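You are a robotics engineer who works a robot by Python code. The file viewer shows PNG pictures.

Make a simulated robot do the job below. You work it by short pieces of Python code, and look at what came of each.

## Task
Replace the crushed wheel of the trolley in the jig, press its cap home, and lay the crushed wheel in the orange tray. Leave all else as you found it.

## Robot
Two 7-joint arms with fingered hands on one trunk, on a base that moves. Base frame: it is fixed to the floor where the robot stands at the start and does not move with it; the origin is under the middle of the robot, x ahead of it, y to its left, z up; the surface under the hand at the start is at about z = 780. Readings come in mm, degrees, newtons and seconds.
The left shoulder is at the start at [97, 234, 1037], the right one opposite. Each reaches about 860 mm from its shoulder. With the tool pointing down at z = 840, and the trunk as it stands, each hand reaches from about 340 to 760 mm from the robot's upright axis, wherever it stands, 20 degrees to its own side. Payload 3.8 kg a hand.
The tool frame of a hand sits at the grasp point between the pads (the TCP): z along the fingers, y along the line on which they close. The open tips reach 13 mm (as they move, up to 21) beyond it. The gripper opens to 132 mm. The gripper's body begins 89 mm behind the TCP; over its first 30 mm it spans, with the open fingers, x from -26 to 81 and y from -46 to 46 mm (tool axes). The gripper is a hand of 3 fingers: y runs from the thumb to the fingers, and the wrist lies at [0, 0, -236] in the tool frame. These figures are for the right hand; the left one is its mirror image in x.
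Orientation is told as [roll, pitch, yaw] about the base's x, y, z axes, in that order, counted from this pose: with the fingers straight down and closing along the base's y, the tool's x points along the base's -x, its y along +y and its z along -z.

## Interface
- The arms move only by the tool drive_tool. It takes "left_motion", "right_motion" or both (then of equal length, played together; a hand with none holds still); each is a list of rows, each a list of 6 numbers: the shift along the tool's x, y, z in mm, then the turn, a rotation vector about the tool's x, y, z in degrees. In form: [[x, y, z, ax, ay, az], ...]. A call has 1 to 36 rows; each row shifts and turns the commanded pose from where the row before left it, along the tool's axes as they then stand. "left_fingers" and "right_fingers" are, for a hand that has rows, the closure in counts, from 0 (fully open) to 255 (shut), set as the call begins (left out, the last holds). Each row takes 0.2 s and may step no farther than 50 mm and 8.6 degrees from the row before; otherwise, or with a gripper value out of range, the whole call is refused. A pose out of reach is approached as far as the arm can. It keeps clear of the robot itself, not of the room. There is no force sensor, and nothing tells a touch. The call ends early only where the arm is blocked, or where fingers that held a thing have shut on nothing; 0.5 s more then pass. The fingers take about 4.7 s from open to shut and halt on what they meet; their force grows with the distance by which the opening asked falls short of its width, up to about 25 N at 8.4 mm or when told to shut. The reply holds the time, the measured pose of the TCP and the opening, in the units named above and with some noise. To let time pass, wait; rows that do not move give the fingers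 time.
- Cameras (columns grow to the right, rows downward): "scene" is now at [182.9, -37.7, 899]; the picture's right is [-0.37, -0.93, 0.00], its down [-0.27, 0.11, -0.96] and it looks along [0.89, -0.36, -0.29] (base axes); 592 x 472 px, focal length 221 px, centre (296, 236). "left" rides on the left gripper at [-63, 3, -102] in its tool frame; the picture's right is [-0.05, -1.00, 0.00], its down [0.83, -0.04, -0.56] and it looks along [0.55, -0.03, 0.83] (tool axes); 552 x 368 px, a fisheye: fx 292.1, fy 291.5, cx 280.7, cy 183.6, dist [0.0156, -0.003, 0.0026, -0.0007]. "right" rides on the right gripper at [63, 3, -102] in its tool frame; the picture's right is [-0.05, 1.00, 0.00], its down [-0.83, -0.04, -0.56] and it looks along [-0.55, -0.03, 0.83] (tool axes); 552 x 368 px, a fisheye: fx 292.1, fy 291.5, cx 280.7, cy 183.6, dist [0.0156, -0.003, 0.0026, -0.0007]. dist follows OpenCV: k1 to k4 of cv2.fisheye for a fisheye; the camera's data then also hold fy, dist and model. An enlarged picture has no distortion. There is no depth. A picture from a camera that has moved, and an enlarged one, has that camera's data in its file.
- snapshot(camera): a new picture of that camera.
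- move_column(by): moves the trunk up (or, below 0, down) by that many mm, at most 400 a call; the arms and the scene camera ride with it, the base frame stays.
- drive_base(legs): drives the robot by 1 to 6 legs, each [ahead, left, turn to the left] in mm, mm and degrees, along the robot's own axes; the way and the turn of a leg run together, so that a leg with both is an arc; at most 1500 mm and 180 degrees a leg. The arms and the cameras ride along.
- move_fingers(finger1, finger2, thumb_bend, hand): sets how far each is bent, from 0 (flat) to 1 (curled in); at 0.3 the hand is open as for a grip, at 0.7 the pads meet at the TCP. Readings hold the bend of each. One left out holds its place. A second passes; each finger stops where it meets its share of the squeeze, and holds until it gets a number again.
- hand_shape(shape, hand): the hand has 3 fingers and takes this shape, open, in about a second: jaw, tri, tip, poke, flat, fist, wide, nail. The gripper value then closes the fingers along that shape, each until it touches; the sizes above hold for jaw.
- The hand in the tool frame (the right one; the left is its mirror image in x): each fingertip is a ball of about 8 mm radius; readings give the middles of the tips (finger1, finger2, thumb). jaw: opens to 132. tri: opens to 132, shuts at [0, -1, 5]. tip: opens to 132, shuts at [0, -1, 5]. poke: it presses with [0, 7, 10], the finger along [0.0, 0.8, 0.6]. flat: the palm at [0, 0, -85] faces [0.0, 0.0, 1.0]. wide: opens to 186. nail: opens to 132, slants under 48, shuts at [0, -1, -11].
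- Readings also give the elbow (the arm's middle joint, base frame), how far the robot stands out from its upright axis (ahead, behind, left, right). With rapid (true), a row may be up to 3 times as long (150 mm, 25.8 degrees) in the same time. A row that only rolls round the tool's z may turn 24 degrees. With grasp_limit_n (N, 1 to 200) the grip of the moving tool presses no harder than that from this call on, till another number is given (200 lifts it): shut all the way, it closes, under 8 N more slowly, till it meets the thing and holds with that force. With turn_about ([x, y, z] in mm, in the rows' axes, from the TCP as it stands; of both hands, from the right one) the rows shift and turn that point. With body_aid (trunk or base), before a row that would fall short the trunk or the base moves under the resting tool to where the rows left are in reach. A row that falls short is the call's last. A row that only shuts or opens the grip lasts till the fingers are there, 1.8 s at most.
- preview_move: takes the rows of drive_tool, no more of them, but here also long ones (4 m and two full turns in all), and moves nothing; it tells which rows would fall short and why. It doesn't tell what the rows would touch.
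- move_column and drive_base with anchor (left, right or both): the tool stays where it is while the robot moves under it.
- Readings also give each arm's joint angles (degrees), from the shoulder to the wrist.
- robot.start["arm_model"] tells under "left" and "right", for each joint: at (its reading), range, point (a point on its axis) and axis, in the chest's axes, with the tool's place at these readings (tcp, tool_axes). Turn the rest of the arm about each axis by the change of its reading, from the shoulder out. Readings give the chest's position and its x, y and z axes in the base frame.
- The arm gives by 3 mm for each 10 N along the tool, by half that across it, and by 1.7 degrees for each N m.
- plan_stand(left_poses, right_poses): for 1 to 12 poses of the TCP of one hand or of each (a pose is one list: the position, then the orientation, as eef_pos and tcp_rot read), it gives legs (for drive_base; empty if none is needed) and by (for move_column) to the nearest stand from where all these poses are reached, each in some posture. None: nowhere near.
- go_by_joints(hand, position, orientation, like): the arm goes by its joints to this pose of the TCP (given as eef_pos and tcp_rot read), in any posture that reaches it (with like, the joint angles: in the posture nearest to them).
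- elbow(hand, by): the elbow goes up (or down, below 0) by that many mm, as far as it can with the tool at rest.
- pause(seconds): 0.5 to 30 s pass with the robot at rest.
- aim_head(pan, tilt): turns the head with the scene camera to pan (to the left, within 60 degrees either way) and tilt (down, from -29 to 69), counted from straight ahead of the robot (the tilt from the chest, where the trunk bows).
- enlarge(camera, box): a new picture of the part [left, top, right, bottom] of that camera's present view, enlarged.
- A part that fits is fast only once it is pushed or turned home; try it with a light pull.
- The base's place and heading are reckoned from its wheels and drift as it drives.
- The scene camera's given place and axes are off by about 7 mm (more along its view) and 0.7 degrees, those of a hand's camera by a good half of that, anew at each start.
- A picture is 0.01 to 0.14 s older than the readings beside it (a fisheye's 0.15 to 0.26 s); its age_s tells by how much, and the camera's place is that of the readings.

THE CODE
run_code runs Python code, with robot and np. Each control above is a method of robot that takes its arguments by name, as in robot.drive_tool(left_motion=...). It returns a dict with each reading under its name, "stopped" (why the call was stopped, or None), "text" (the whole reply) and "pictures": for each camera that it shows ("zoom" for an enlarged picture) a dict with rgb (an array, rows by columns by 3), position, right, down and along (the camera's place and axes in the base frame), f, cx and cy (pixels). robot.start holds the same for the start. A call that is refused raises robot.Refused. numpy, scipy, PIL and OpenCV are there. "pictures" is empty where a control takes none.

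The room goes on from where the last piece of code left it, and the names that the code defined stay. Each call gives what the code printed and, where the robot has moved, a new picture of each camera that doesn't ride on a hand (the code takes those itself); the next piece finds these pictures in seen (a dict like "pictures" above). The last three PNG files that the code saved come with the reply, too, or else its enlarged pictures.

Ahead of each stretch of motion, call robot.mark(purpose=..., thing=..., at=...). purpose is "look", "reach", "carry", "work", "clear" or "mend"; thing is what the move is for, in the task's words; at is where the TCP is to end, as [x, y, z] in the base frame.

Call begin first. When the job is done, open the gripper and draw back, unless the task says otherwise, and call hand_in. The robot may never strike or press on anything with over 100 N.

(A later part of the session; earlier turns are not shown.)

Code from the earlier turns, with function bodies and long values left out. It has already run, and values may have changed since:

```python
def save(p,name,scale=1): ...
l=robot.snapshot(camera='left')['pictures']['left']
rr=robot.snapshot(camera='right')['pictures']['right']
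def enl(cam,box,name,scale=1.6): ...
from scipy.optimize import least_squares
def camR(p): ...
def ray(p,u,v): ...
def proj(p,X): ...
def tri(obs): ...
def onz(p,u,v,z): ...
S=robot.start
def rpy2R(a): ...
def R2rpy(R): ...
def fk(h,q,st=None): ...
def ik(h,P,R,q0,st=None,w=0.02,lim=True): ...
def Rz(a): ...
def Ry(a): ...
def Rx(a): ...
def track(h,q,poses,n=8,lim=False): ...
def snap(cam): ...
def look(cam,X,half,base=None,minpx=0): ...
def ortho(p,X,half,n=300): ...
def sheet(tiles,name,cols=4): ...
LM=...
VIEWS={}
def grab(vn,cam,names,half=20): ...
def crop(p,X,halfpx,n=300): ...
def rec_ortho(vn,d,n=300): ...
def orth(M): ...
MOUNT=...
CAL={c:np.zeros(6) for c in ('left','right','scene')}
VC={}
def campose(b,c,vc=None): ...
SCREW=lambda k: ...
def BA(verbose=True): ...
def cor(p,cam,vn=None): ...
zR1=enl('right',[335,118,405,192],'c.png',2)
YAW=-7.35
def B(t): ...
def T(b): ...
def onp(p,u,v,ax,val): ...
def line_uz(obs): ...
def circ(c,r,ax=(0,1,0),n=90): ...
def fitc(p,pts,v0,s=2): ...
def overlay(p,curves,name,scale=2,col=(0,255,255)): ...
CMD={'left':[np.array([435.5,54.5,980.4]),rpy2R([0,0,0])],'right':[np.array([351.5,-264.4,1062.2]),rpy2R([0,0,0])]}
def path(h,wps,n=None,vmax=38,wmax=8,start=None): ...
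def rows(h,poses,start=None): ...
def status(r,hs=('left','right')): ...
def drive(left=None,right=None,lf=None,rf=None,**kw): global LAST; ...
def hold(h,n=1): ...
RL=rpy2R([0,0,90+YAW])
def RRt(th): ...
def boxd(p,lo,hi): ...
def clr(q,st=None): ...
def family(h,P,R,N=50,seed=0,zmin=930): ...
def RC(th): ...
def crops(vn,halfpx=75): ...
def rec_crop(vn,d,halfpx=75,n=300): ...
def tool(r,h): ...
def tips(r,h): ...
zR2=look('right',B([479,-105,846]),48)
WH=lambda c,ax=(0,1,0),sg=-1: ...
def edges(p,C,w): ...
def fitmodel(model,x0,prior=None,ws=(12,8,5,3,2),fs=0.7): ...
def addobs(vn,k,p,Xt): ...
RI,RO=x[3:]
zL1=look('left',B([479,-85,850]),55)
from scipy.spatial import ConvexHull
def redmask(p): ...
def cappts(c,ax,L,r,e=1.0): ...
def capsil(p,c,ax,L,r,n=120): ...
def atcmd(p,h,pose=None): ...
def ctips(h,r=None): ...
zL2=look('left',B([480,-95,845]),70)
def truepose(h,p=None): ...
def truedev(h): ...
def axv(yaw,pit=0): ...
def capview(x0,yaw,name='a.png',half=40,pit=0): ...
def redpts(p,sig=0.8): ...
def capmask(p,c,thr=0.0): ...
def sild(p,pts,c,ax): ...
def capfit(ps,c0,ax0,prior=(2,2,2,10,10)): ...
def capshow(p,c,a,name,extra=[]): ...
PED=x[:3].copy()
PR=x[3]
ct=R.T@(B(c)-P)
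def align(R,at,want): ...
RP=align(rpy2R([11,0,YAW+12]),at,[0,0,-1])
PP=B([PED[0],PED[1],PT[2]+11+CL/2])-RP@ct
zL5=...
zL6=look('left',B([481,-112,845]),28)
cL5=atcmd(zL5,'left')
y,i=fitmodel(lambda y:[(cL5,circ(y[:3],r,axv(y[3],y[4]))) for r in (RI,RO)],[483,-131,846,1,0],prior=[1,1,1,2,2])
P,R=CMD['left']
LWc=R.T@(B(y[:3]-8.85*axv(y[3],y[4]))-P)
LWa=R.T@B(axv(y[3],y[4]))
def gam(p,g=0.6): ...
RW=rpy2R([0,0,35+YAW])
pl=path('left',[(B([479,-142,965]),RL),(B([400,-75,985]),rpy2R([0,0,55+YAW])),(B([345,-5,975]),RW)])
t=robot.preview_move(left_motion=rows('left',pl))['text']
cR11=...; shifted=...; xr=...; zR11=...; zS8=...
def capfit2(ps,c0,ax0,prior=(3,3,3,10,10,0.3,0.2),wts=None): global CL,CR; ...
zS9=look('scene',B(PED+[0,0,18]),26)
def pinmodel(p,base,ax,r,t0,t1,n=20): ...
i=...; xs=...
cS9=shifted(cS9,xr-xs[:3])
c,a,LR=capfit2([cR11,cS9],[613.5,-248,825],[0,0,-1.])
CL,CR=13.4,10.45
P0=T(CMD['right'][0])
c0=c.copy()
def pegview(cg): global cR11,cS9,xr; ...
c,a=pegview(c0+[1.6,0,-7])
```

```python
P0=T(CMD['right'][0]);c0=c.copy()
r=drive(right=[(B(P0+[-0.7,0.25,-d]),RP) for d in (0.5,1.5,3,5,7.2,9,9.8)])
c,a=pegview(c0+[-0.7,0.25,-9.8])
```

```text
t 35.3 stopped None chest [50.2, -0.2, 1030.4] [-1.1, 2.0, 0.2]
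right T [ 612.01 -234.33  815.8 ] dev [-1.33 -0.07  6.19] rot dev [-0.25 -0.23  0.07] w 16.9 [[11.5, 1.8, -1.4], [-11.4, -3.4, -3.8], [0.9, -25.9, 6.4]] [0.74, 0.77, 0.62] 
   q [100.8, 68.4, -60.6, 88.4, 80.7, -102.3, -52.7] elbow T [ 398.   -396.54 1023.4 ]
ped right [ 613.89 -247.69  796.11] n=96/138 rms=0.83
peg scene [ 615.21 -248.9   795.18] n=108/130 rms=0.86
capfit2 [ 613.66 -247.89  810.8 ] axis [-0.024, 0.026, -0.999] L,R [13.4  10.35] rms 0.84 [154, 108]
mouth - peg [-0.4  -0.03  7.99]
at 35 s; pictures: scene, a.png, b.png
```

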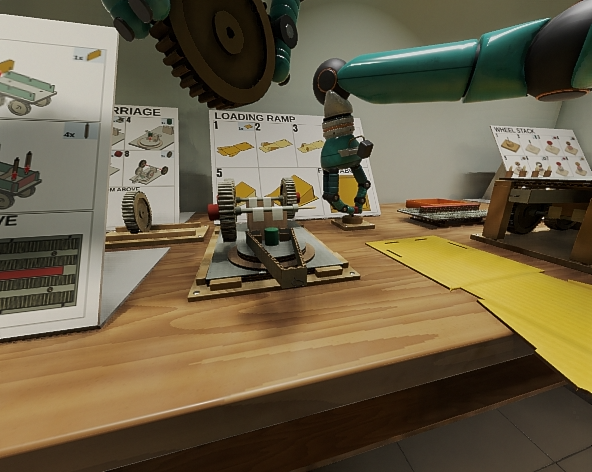

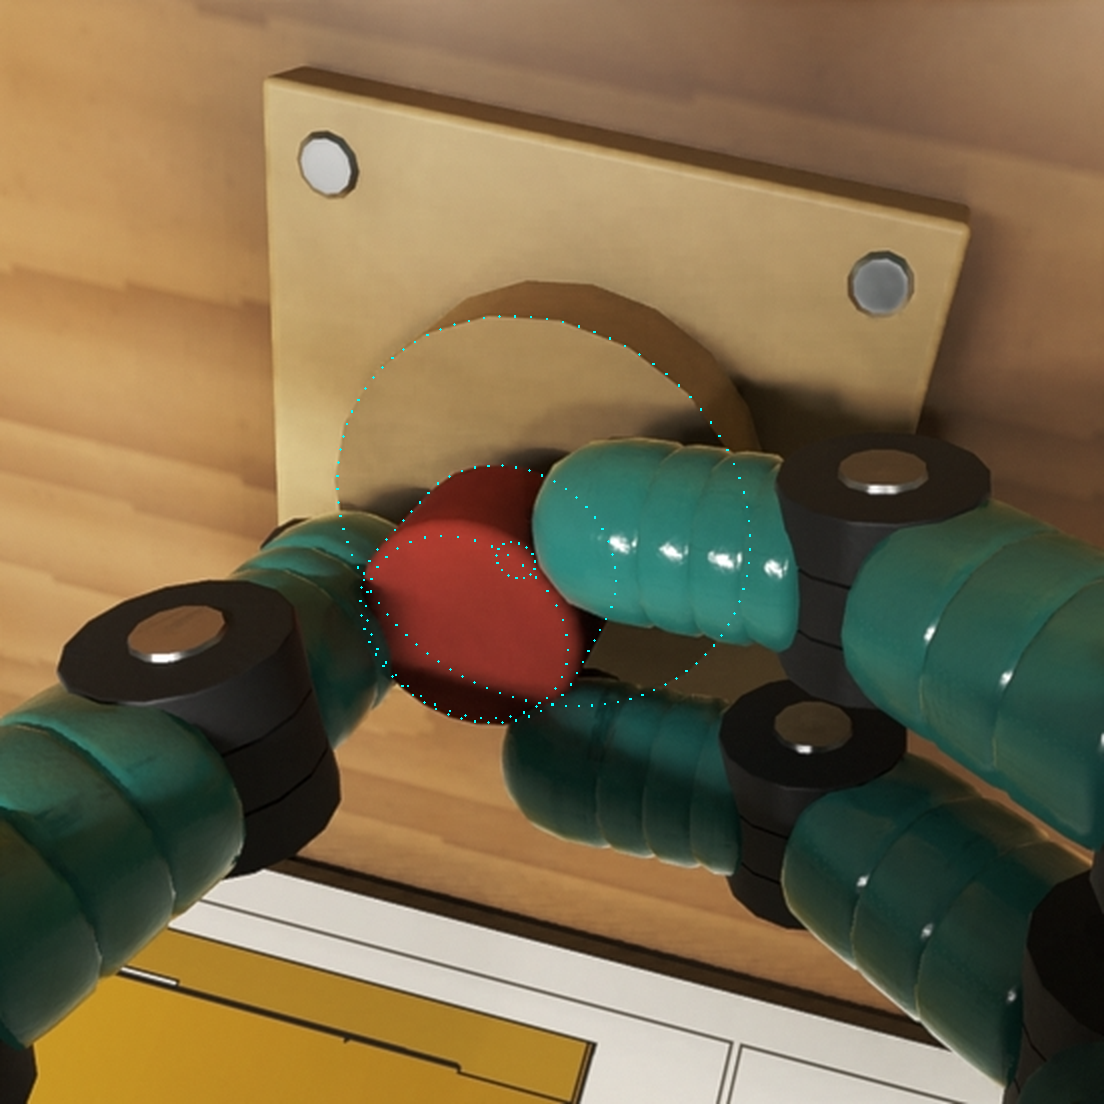

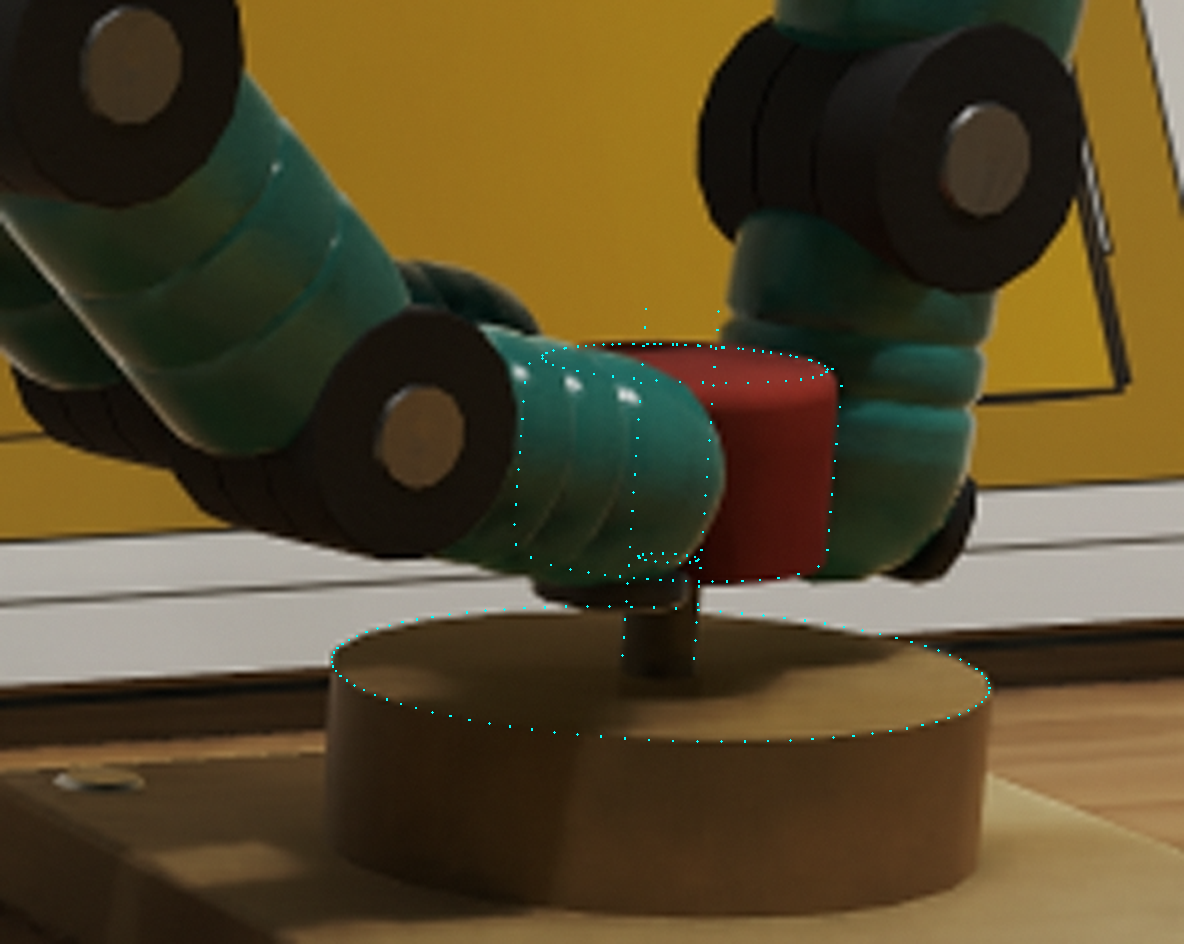

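```python
P0=T(CMD['right'][0]);P,R=CMD['right'];ct=R.T@(B(c)-P);at=R.T@B(a);print(ct,at)
RP=align(RP,at,[0,0,-1]);SPOT=np.array([540,-235,779.7])
PS=B(SPOT+[0,0,CL/2+4.5])-RP@ct
robot.mark(purpose='mend',thing='cap to the table',at=[float(x) for x in PS])
pr=path('right',[(B(P0+[0,0,16]),R),(B(P0+[0,0,28]),R),(PS+B([5,0,46]),RP),(PS,RP)],vmax=16)
r=drive(right=pr+[pr[-1]])
cR12=atcmd(look('right',B(SPOT+[0,0,10]),45),'right');cS10=cor(look('scene',B(SPOT+[0,0,8]),30),'scene')
c,a=capfit([cR12],SPOT+[0,0,CL/2+4.5],[0,0,-1.]);capshow(cR12,c,a,'a.png',[circ(SPOT,CR,(0,0,1))])
cS10=shifted(cS10,[-0.7,1.8,4.4]);capshow(cS10,c,a,'b.png',[circ(SPOT,CR,(0,0,1))])
print('table z',onp(shifted(cor(zS8,'scene'),[0.07,1.7,4.8]),481/2,862/2,0,614.3-35))
```

```text
[  2.48 -13.37   1.51] [-0.01  0.22  0.97]
t 38.2 stopped None chest [50.9, 0.2, 1028.3] [-1.1, 2.0, 0.2]
right T [ 538.42 -221.94  789.5 ] dev [-1.29 -0.53  0.14] rot dev [ 0.03 -0.02 -0.11] w 15.8 [[11.5, 1.8, -1.4], [-11.4, -1.7, -4.4], [0.1, -24.0, 6.3]] [0.75, 0.77, 0.62] 
   q [94.3, 73.6, -59.0, 109.1, 80.7, -101.4, -37.6] elbow T [ 378.1  -426.74 1017.7 ]
capfit [ 539.88 -232.56  789.64] axis [-0.021, 0.085, -0.996] rms 2.26 [160]
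table z [ 579.3  -211.65  780.07]
at 38 s; pictures: scene, a.png, b.png
```

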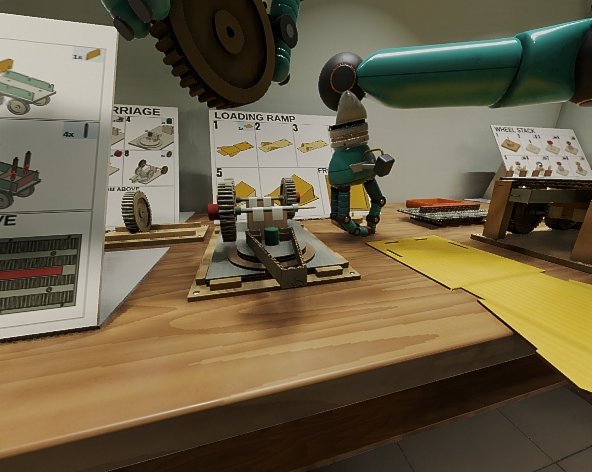

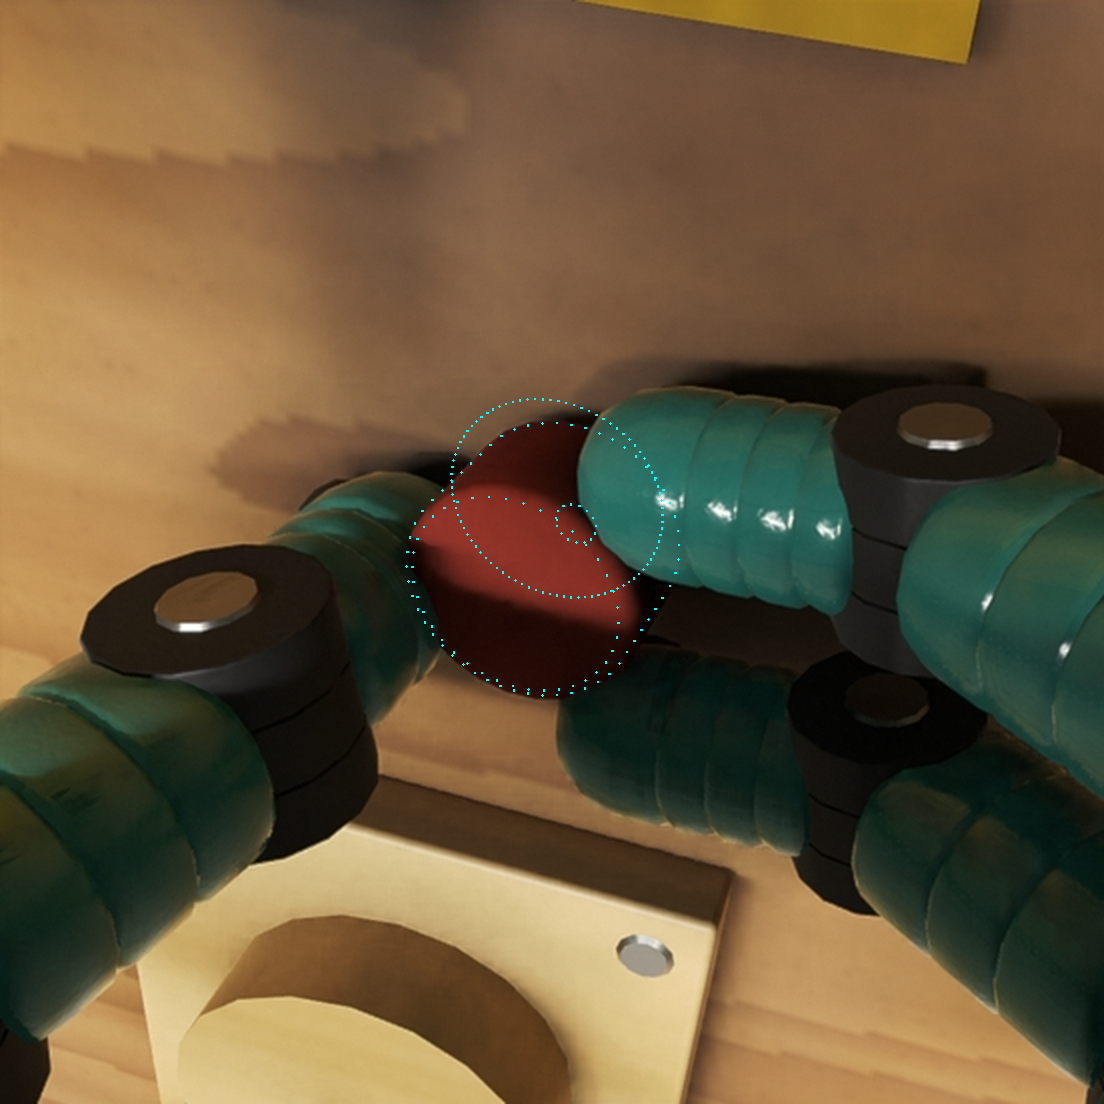

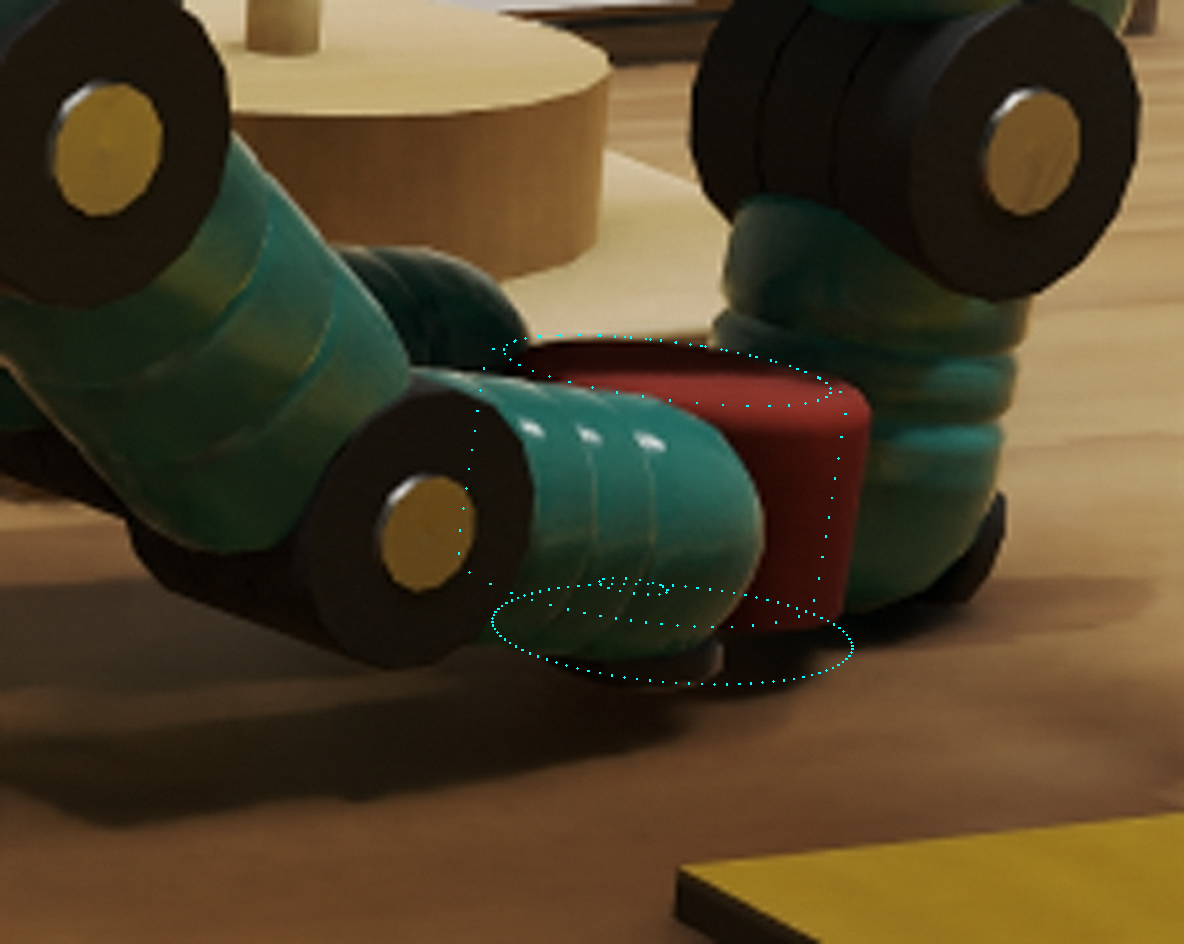

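```python
def nominal(h,P,R,p=None):
    m,M=MOUNT[h];Rc=M@R.T;pos=P+R@m
    if p is not None: pos=0.7*pos+0.3*p['position']
    return dict(position=pos,right=Rc[0],down=Rc[1],along=Rc[2])
def addview(vn,cam,base,p,d,s=2):
    VIEWS[vn]=dict(cam=cam,base=base,obs={k:camR(p)@ray(p,u/s,v/s)[1] for k,(u,v) in d.items()})
addview('R12','right',nominal('right',CMD['right'][0]+B([-0.6,-0.3,0.1]),CMD['right'][1],snap('right')),cR12,dict(pNL=(644,956)))
P0=T(CMD['right'][0])
robot.mark(purpose='carry',thing='cap to the table',at=[float(x) for x in B(P0+[0,0,-1.4])])
r=drive(right=[(B(P0+[0,0,-0.8]),RP),(B(P0+[0,0,-1.4]),RP)])
robot.mark(purpose='clear',thing='cap',at=[float(x) for x in B(P0+[0,3,30])])
r=robot.move_fingers(thumb_bend=0.5,hand='right');LAST=r;status(r,['right'])
save(look('right',B(SPOT+[0,0,10]),45),'a.png',1.6);save(look('scene',B(SPOT+[0,0,8]),30),'b.png',1.6)
addview('R11','right',nominal('right',PP+B([-0.6,1,1.2]),rpy2R([-11.21,1.58,4.34]),zR11),zR11,dict(pNR=(341,190),pNL=(900,309)))
addview('L2','left',nominal('left',B([479.65,-98.9,848.8]),RL,zL2),zL2,dict(pNL=(844,817),pNR=(805,918)))
addview('L5','left',nominal('left',B([481.8,-138.2,848.8]),RL,zL5),zL5,dict(jNR=(93,515),pNR=(831,1005)))
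VIEWS['R0']['base']=nominal('right',np.array([351.6,-264.3,1062.4]),rpy2R([0,0,0]),rr)
VIEWS['L0']['base']=nominal('left',np.array([435.3,54.5,980.4]),rpy2R([0,0,0]),l)
VIEWS['R1']['base']=nominal('right',B([478.9,-151.5,907.7]),RC(25),zR2)
VIEWS['L1']['base']=nominal('left',B([479.4,-91.6,934.7]),RL,zL1)
CALold={k:v.copy() for k,v in CAL.items()};LMold={k:np.array(v) for k,v in LM.items()}
BA()
```

```text
t 38.8 stopped None chest [50.8, 0.3, 1028.3] [-1.1, 2.0, 0.2]
right T [ 538.42 -221.94  789.2 ] dev [-1.29 -0.53  1.24] rot dev [-0.07 -0.04 -0.11] w 15.9 [[11.5, 1.0, -2.8], [-11.6, -3.4, -4.6], [-1.3, -26.0, 6.1]] [0.75, 0.77, 0.62] 
   q [94.3, 73.6, -59.1, 109.1, 80.6, -101.4, -37.6] elbow T [ 378.1  -426.74 1017.7 ]
t 40.0 stopped None chest [50.9, 0.2, 1028.2] [-1.1, 2.0, 0.2]
right T [ 539.21 -221.04  787.9 ] dev [-0.5   0.38 -0.06] rot dev [ 0.03 -0.02 -0.11] w 26.1 [[11.8, -4.8, -4.5], [-12.1, -4.1, -3.4], [-0.1, -43.2, 4.2]] [0.77, 0.77, 0.49] 
   q [94.2, 73.6, -59.1, 109.1, 80.5, -101.2, -37.6] elbow T [ 378.1  -426.74 1017.7 ]
R0 [ 1.09 -0.07  0.65  0.02  0.02 -0.1 ] {'jNR': 0.18, 'jNL': 0.09, 'jFR': 0.02, 'pNL': 0.23, 'pNR': 0.12, 'pFL': 0.07, 'pFR': 0.09, 'kF': 0.16, 'kN': 0.06, 'green': 0.24, 'wface': 0.09}
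L0 [-0.01 -0.34  0.55  0.08 -0.1  -0.18] {'jNR': 0.11, 'jNL': 0.07, 'green': 0.17}
S0 [-0.07  0.02 -0.08 -0.03  0.02 -0.01] {'jNR': 0.23, 'jNL': 0.13, 'pNL': 0.2, 'pNR': 0.03, 'pFL': 0.21, 'kF': 0.12, 'rNR': 0.06, 'rFR': 0.05, 'rFL': 0.04, 'green': 0.21, 'spare': 0.03}
R1 [-0.03  0.07  0.22  0.01 -0.02  0.05] {'jFR': 0.05, 'wface': 0.09, 'spare': 0.03}
S1 [0.06 0.02 0.12 0.03 0.01 0.  ] {'jNR': 0.25, 'jNL': 0.18, 'pNL': 0.06, 'kF': 0.1, 'rNR': 0.04, 'green': 0.08}
L1 [ 0.25 -0.85 -0.02 -0.03 -0.    0.09] {'jNR': 0.13, 'pNL': 0.12, 'pNR': 0.1, 'pFR': 0.08, 'kN': 0.06, 'green': 0.22}
R12 [-0.32  0.29 -0.45 -0.03 -0.03  0.  ] {'pNL': 0.02}
R11 [-0.3  -0.11 -0.92 -0.03 -0.02  0.02] {'pNR': 0.09, 'pNL': 0.1}
L2 [-0.2   0.77 -0.38 -0.05  0.05 -0.01] {'pNL': 0.14, 'pNR': 0.12}
L5 [-0.47  0.2   0.28 -0.04  0.03  0.11] {'jNR': 0.05, 'pNR': 0.04}
cost 106.58626758247613 z 787.3945655095621
left [ 3.14  2.47 -6.1  -0.52 -0.41 -0.09] +- [0.56 0.6  0.61 0.11 0.11 0.11]
right [ 5.37  1.15  7.58 -0.28 -0.18 -0.1 ] +- [0.65 0.63 0.65 0.13 0.12 0.11]
scene [-2.   -2.35 -2.64  0.13  0.69 -0.26] +- [0.96 0.78 0.9  0.08 0.13 0.08]
green [ 443.91 -103.05  827.96] +- [0.5  0.48 0.65]
jFR [ 622.96 -209.55  787.39] +- [0.66 0.49 0.67]
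jNL [392.28 -12.88 787.44] +- [0.59 0.56 0.67]
jNR [ 371.18 -176.97  787.29] +- [0.54 0.55 0.67]
kF [ 411.76 -465.56  787.42] +- [0.83 0.92 0.67]
kN [ 266.57 -447.65  787.39] +- [0.86 1.05 0.67]
pFL [ 609.1  -296.83  787.37] +- [0.69 0.56 0.67]
pFR [ 602.16 -352.3   787.38] +- [0.75 0.63 0.67]
pNL [ 553.77 -290.03  787.47] +- [0.62 0.53 0.67]
pNR [ 546.67 -345.44  787.4 ] +- [0.68 0.63 0.67]
rFL [692.4  142.82 787.39] +- [1.65 1.03 0.67]
rFR [668.8  -20.85 787.39] +- [1.23 0.61 0.67]
rNR [594.98 -11.11 787.39] +- [0.93 0.55 0.67]
spare [637.09  74.84 828.35] +- [1.28 0.82 0.76]
wface [ 463.67 -166.91  847.57] +- [0.73 0.61 0.93]
at 40 s; pictures: scene, a.png, b.png
```

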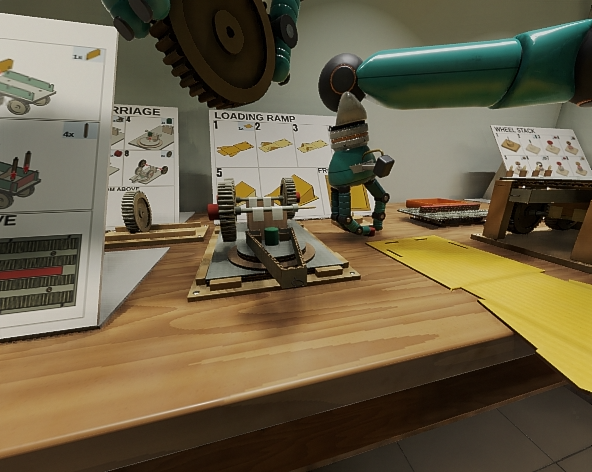

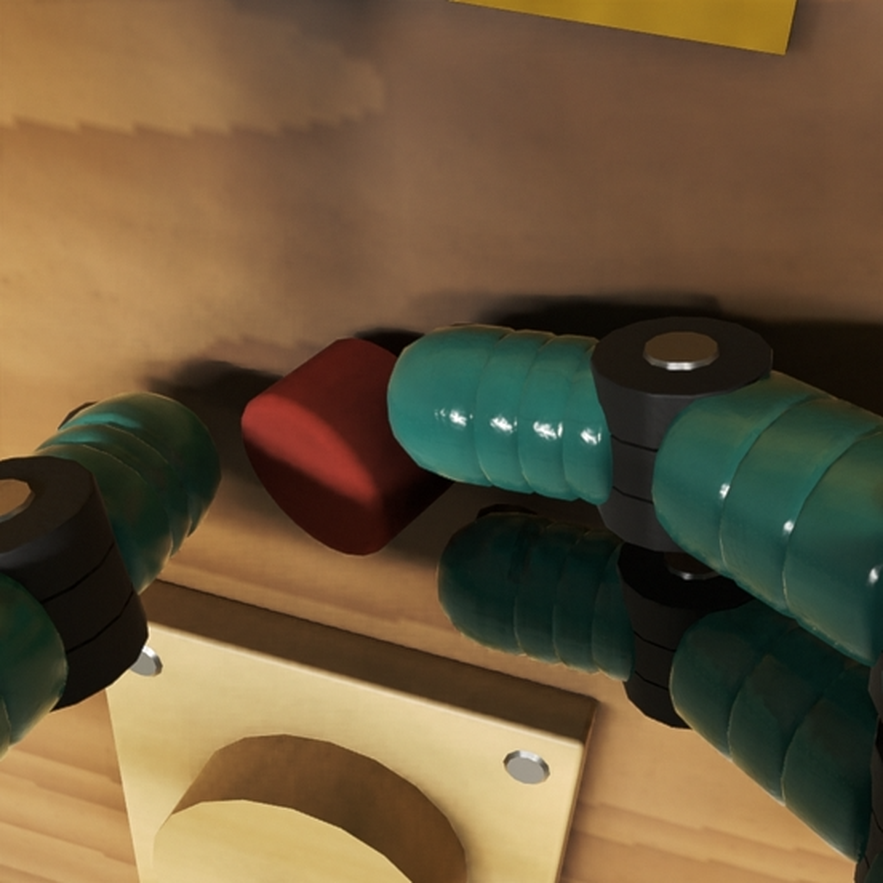

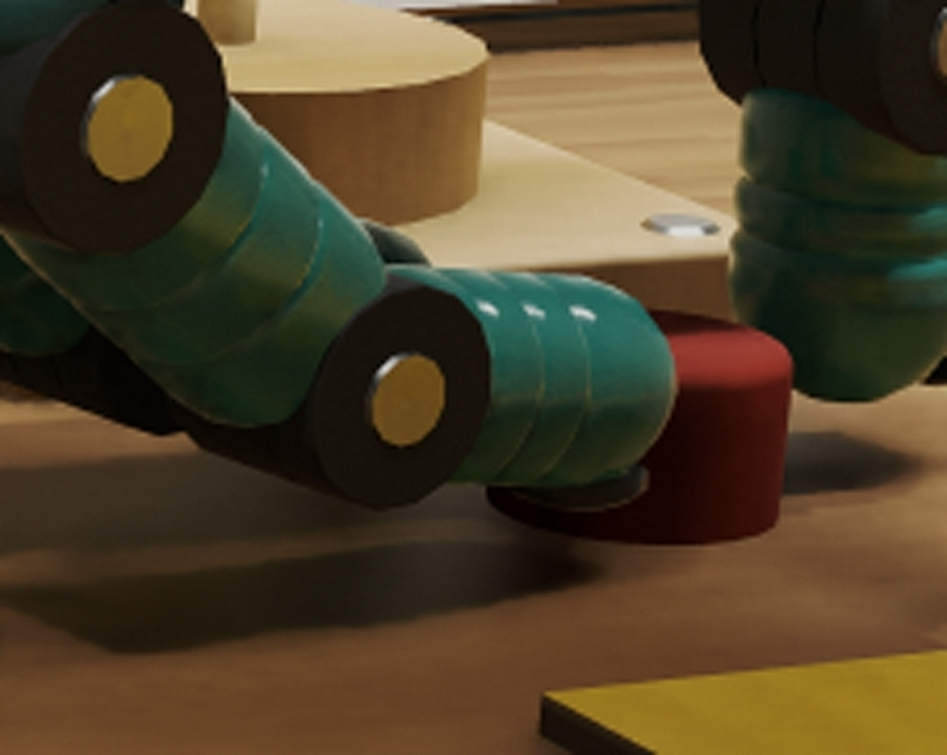

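```python
cR2=atcmd(zR2,'right',(B([478.9,-151.5,907.7]),RC(25)))
def vcam(p,vn): V=VIEWS[vn];P,R=campose(V['base'],CAL[V['cam']],VC[vn]);q=dict(p);q.update(position=P,right=R[0],down=R[1],along=R[2]);return q
cR2=vcam(zR2,'R1');cR1=vcam(zR1,'R0');W0=T(LM['wface'])
x,i=fitmodel(lambda x:[(p,circ(x[:3],r)) for p in (cR1,cR2) for r in x[3:]],np.r_[W0,27,35.2]);print(x,i);RI,RO=x[3:]
x,i=fitmodel(lambda x:[(p,capsil(p,x[:3],(0,1,0),x[3],x[4])) for p in (cR1,cR2)],np.r_[W0+[0,-6.9,0.4],13.3,10.5],ws=(8,5,3,2));print('cap',x,i);CAP0=x[:3].copy();CL,CR=x[3:]
cS=vcam(S['pictures']['scene'],'S0');b1=onp(cS,381,215,2,780);print('ramp sheet',b1,onp(cS,359,118,1,b1[1]));SP=T(LM['spare'])+[0,8.7,0];print(SP)
RS=RRt(43);PG=B(SP)-RS@[0,0,5];PPRE=PG-RS@[0,0,48]
P0=T(CMD['right'][0])
p1=path('right',[(B(P0+[0,3,6]),RP),(B(P0+[0,4,28]),RP)],n=3)
p2=path('right',[(B([548,-205,930]),rpy2R([-5,8,-15])),(B([600,-60,975]),rpy2R([0,30,-70])),(B([622,75,925]),RS),(PPRE,RS)],start=p1[-1])
t=robot.preview_move(right_motion=rows('right',p1+p2))['text'];print(t)
q=np.array(LAST['right_joint angles'])
for P,R in p2[::2]:
    q,e=ik('right',P,R,q);tp=T(P+np.array([[12,66,5],[-12,66,5],[0,-66,5],[0,80,-45]])@R.T);pts=T(fk('right',q)[2]);print(T(P).round(0),'tips zmin',tp[:3,2].min().round(0),'umax',tp[:,0].max().round(0),'wrist',pts[5].round(0),'elbow',pts[3].round(0))
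```

```text
[ 481.03 -106.33  847.83   27.13   34.98] n=238/360 rms=0.99
cap [ 481.22 -113.07  848.09   13.23   10.53] n=240/240 rms=0.57
ramp sheet [ 692.71 -370.16  780.  ] [ 847.62 -370.16 1041.31]
[622.29 164.43 828.35]
every row is in reach
right fingertips at the last pose, as now bent (base frame): [[629.0, 51.0, 876.0], [628.0, 35.0, 859.0], [591.0, 54.0, 862.0]]
[ 540. -216.  824.] tips zmin 805.0 umax 552.0 wrist [ 535. -166. 1055.] elbow [ 381. -421. 1030.]
[ 546. -205.  875.] tips zmin 860.0 umax 557.0 wrist [ 565. -172. 1108.] elbow [ 390. -408. 1046.]
[ 556. -181.  920.] tips zmin 909.0 umax 582.0 wrist [ 598. -177. 1152.] elbow [ 404. -384. 1059.]
[ 568. -150.  945.] tips zmin 937.0 umax 616.0 wrist [ 625. -177. 1173.] elbow [ 416. -362. 1066.]
[ 581. -113.  958.] tips zmin 950.0 umax 646.0 wrist [ 643. -173. 1178.] elbow [ 424. -344. 1066.]
[594. -70. 963.] tips zmin 954.0 umax 672.0 wrist [ 651. -165. 1172.] elbow [ 429. -332. 1061.]
[606. -17. 958.] tips zmin 948.0 umax 690.0 wrist [ 648. -148. 1150.] elbow [ 432. -326. 1045.]
[617.  48. 931.] tips zmin 920.0 umax 699.0 wrist [ 633. -113. 1104.] elbow [ 435. -318. 1015.]
[622. 104. 888.] tips zmin 876.0 umax 702.0 wrist [ 623.  -68. 1050.] elbow [ 438. -294.  986.]
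[622. 126. 865.] tips zmin 852.0 umax 702.0 wrist [ 622.  -47. 1026.] elbow [ 440. -278.  974.]
at 40 s; pictures: scene
```

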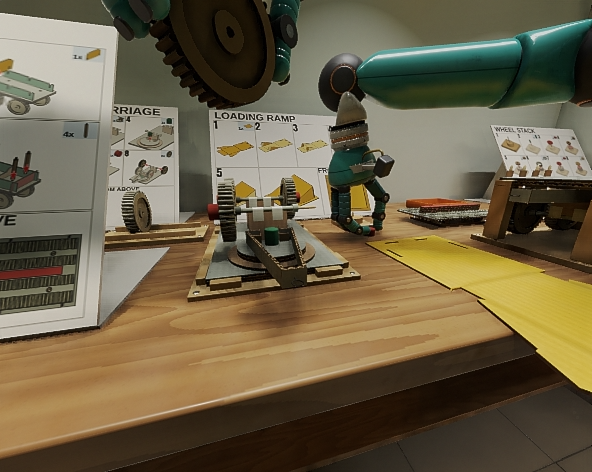

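```python
r=drive(right=p1)
robot.mark(purpose='reach',thing='spare wheel',at=[float(x) for x in PG])
r=drive(right=p2+[p2[-1]],rf=60);status(r,['left'])
def wheelfit(ps,c0,yaw=0,pit=0,prior=(2,2,2,3,3),ws=(12,8,5,3,2)):
    """ps: list of (picture, face sign): -1 = face towards -v"""
    return fitmodel(lambda y:[(p,circ(y[:3]+sg*HW*axv(y[3],y[4]),r,axv(y[3],y[4]))) for p,sg in ps for r in (RI,RO)],np.r_[c0,yaw,pit],prior=prior,ws=ws)
def wheelcurves(y,sg): a=axv(y[3],y[4]);return [circ(y[:3]+sg*HW*a,r,a) for r in (RI,RO)]+[circ(y[:3]+sg*(HW-0.3)*a,2.5,a,14)]
HW=8.65
cR13=atcmd(look('right',B(SP),70),'right');y,i=wheelfit([(cR13,-1)],SP);print('spare, right',y,i);overlay(cR13,wheelcurves(y,-1),'a.png')
cS11=cor(look('scene',B(SP+[0,0,10]),75),'scene');ys,i=wheelfit([(cS11,-1)],SP);print('spare, scene',ys,i);overlay(cS11,wheelcurves(y,-1),'b.png')
save(snap('left'),'c.png',2)
```

```text
t 40.9 stopped None chest [50.9, 0.2, 1028.5] [-1.1, 2.0, 0.2]
right T [ 538.75 -215.15  815.9 ] dev [-0.96  2.27 -0.06] rot dev [ 0.03 -0.02 -0.11] w 25.5 [[11.7, -4.3, -3.5], [-12.1, -4.1, -3.4], [0.2, -41.4, 4.3]] [0.77, 0.77, 0.5] 
   q [97.8, 73.8, -58.9, 109.0, 83.4, -103.7, -37.2] elbow T [ 381.23 -421.29 1027.9 ]
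t 45.2 stopped None chest [50.2, 0.5, 1028.1] [-1.1, 2.0, 0.2]
right T [621.29 126.72 864.8 ] dev [-0.99  1.06  0.3 ] rot dev [0.3  0.07 0.12] w 99.1 [[11.6, 58.4, 5.1], [-12.1, 58.4, 5.4], [0.2, -59.4, 3.6]] [0.4, 0.39, 0.4] 
   q [109.2, 48.4, -68.2, 76.1, 115.0, -52.8, 49.6] elbow T [ 444.68 -286.26 1015.  ]
t 45.2 stopped None chest [50.2, 0.5, 1028.1] [-1.1, 2.0, 0.2]
left T [345.22  -5.38 975.6 ] dev [ 0.22 -0.38  0.6 ] rot dev [0.33 0.23 0.15] w 69.6 [[-12.1, 41.2, 5.1], [12.3, 41.0, 5.1], [-0.7, -47.1, 4.2]] [0.5, 0.5, 0.48] 
   q [141.0, 37.4, -68.4, 108.1, -63.9, 95.2, 42.7] elbow T [ 355.75  288.99 1171.1 ]
spare, right [624.44 163.8  826.97   0.08   0.18] n=152/180 rms=0.87
spare, scene [628.12 166.6  827.06  -0.66   0.83] n=122/180 rms=0.94
at 45 s; pictures: scene, a.png, b.png, c.png
```

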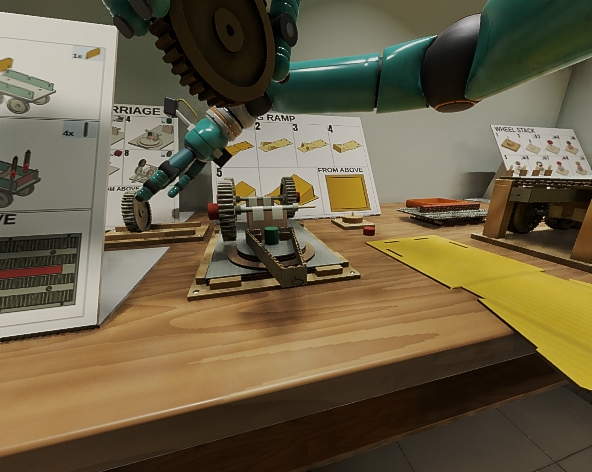

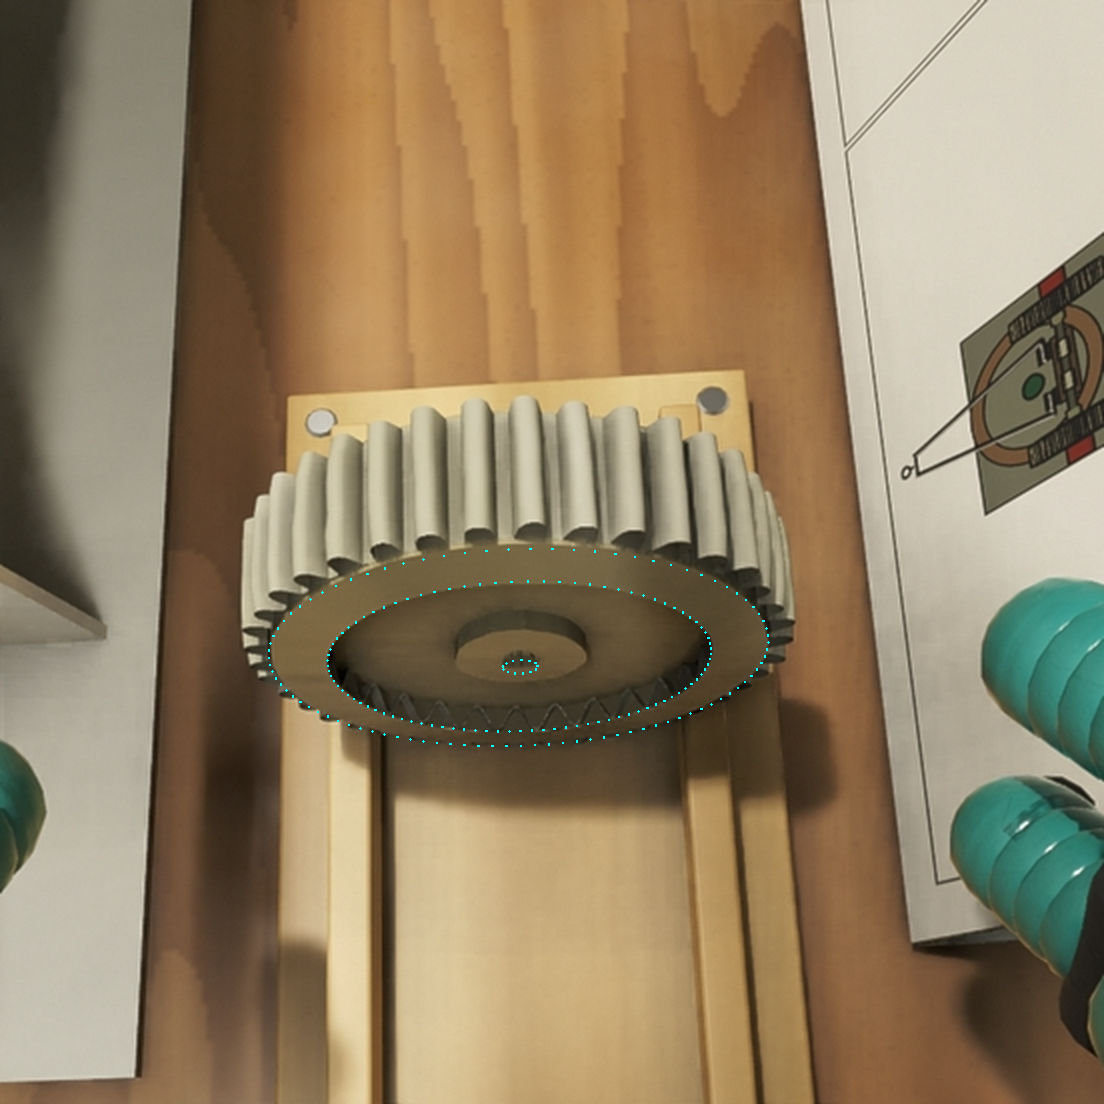

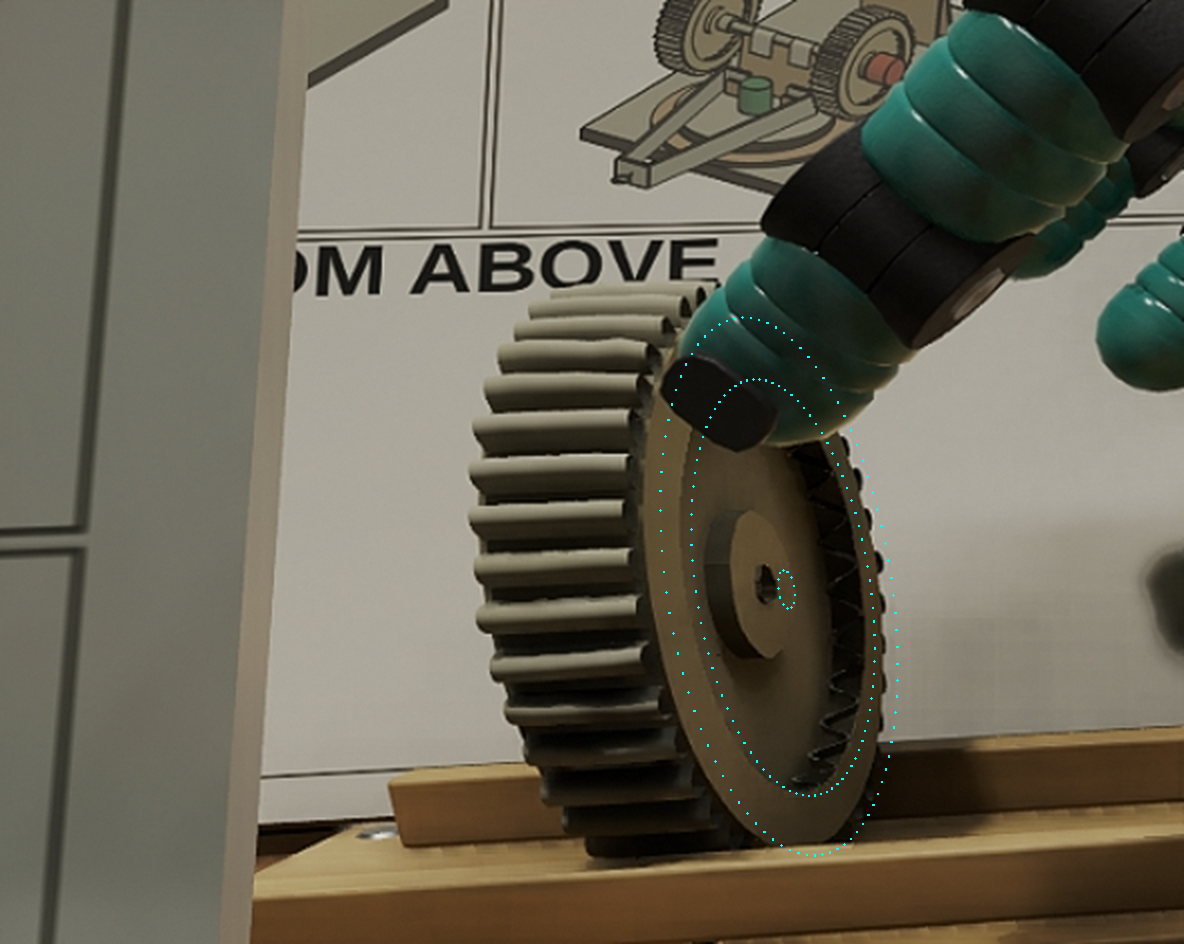

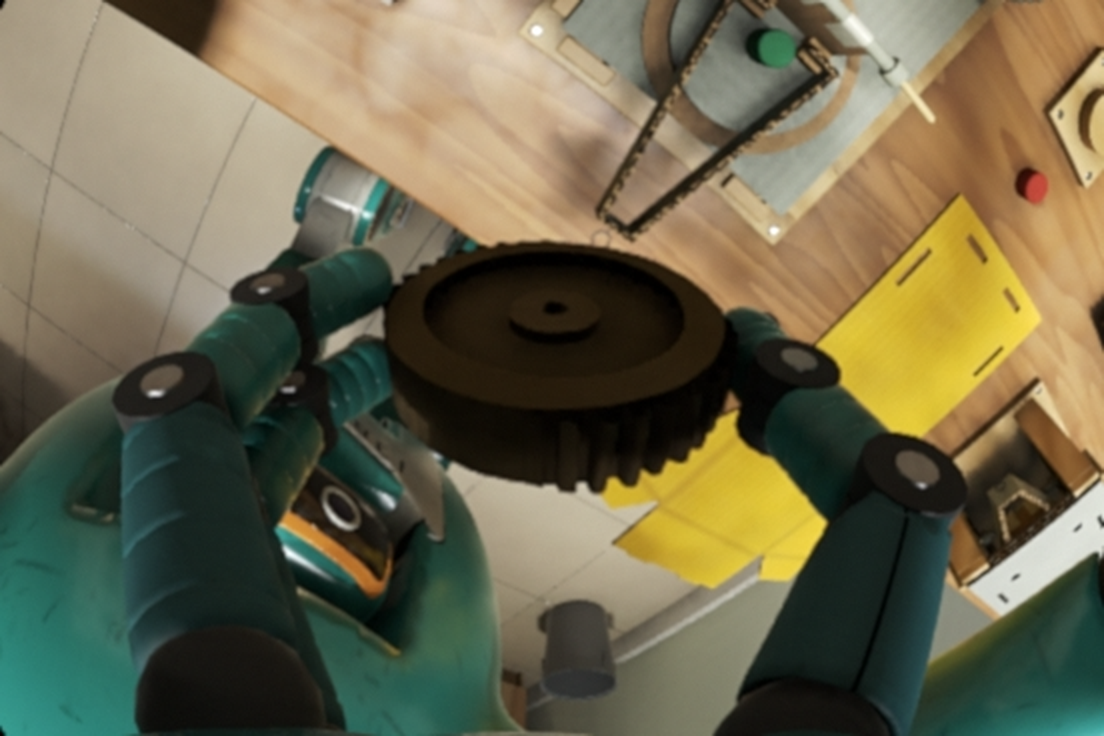

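```python
SP=y[:3].copy();PG=B(SP)-RS@[0,-0.4,5]
robot.mark(purpose='reach',thing='spare wheel',at=[float(x) for x in PG])
r=drive(right=path('right',[(PG,RS)],n=6))
cR13=atcmd(look('right',B(SP),70),'right');y,i=wheelfit([(cR13,-1)],SP);print('spare, right',y,i)
if np.linalg.norm(y[:3]-SP)<2.5:
    r=drive(right=[(B(y[:3])-RS@[0,-0.4,5],RS)]*5,rf=255,grasp_limit_n=18)
cR13=atcmd(look('right',B(SP),70),'right');y,i=wheelfit([(cR13,-1)],y[:3]);print('spare, right',y,i,ctips('right'));overlay(cR13,wheelcurves(y,-1),'a.png')
save(look('scene',B(SP+[0,0,10]),75),'b.png',1.6)
```

```text
t 46.9 stopped None chest [50.5, -0.3, 1029.2] [-1.1, 2.0, 0.2]
right T [624.2  159.67 829.6 ] dev [-0.64 -0.48 -0.78] rot dev [0.3  0.07 0.12] w 99.1 [[11.6, 58.4, 5.1], [-12.1, 58.4, 5.4], [0.2, -59.4, 3.6]] [0.4, 0.39, 0.4] 
   q [108.3, 41.9, -70.4, 70.3, 114.1, -49.8, 47.8] elbow T [ 446.99 -253.4  1003.3 ]
spare, right [624.26 164.68 827.5    0.04   0.67] n=137/180 rms=0.80
t 48.4 stopped None chest [50.5, -0.3, 1029.2] [-1.1, 2.0, 0.2]
right T [623.99 161.35 830.8 ] dev [-0.67  0.33 -0.11] rot dev [0.3  0.07 0.12] w 73.1 [[12.3, 42.2, 6.9], [-13.0, 41.9, 4.7], [-0.8, -49.4, 4.2]] [0.49, 0.5, 0.46] 
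   q [108.4, 41.7, -70.4, 70.0, 114.1, -49.9, 47.8] elbow T [ 445.5  -251.98 1002.4 ]
spare, right [622.85 164.65 826.93   0.27   0.87] n=139/180 rms=0.73 [[666.86 174.45 835.2 ]
 [666.56 155.59 818.2 ]
 [575.26 163.54 827.46]]
at 48 s; pictures: scene, a.png, b.png
```

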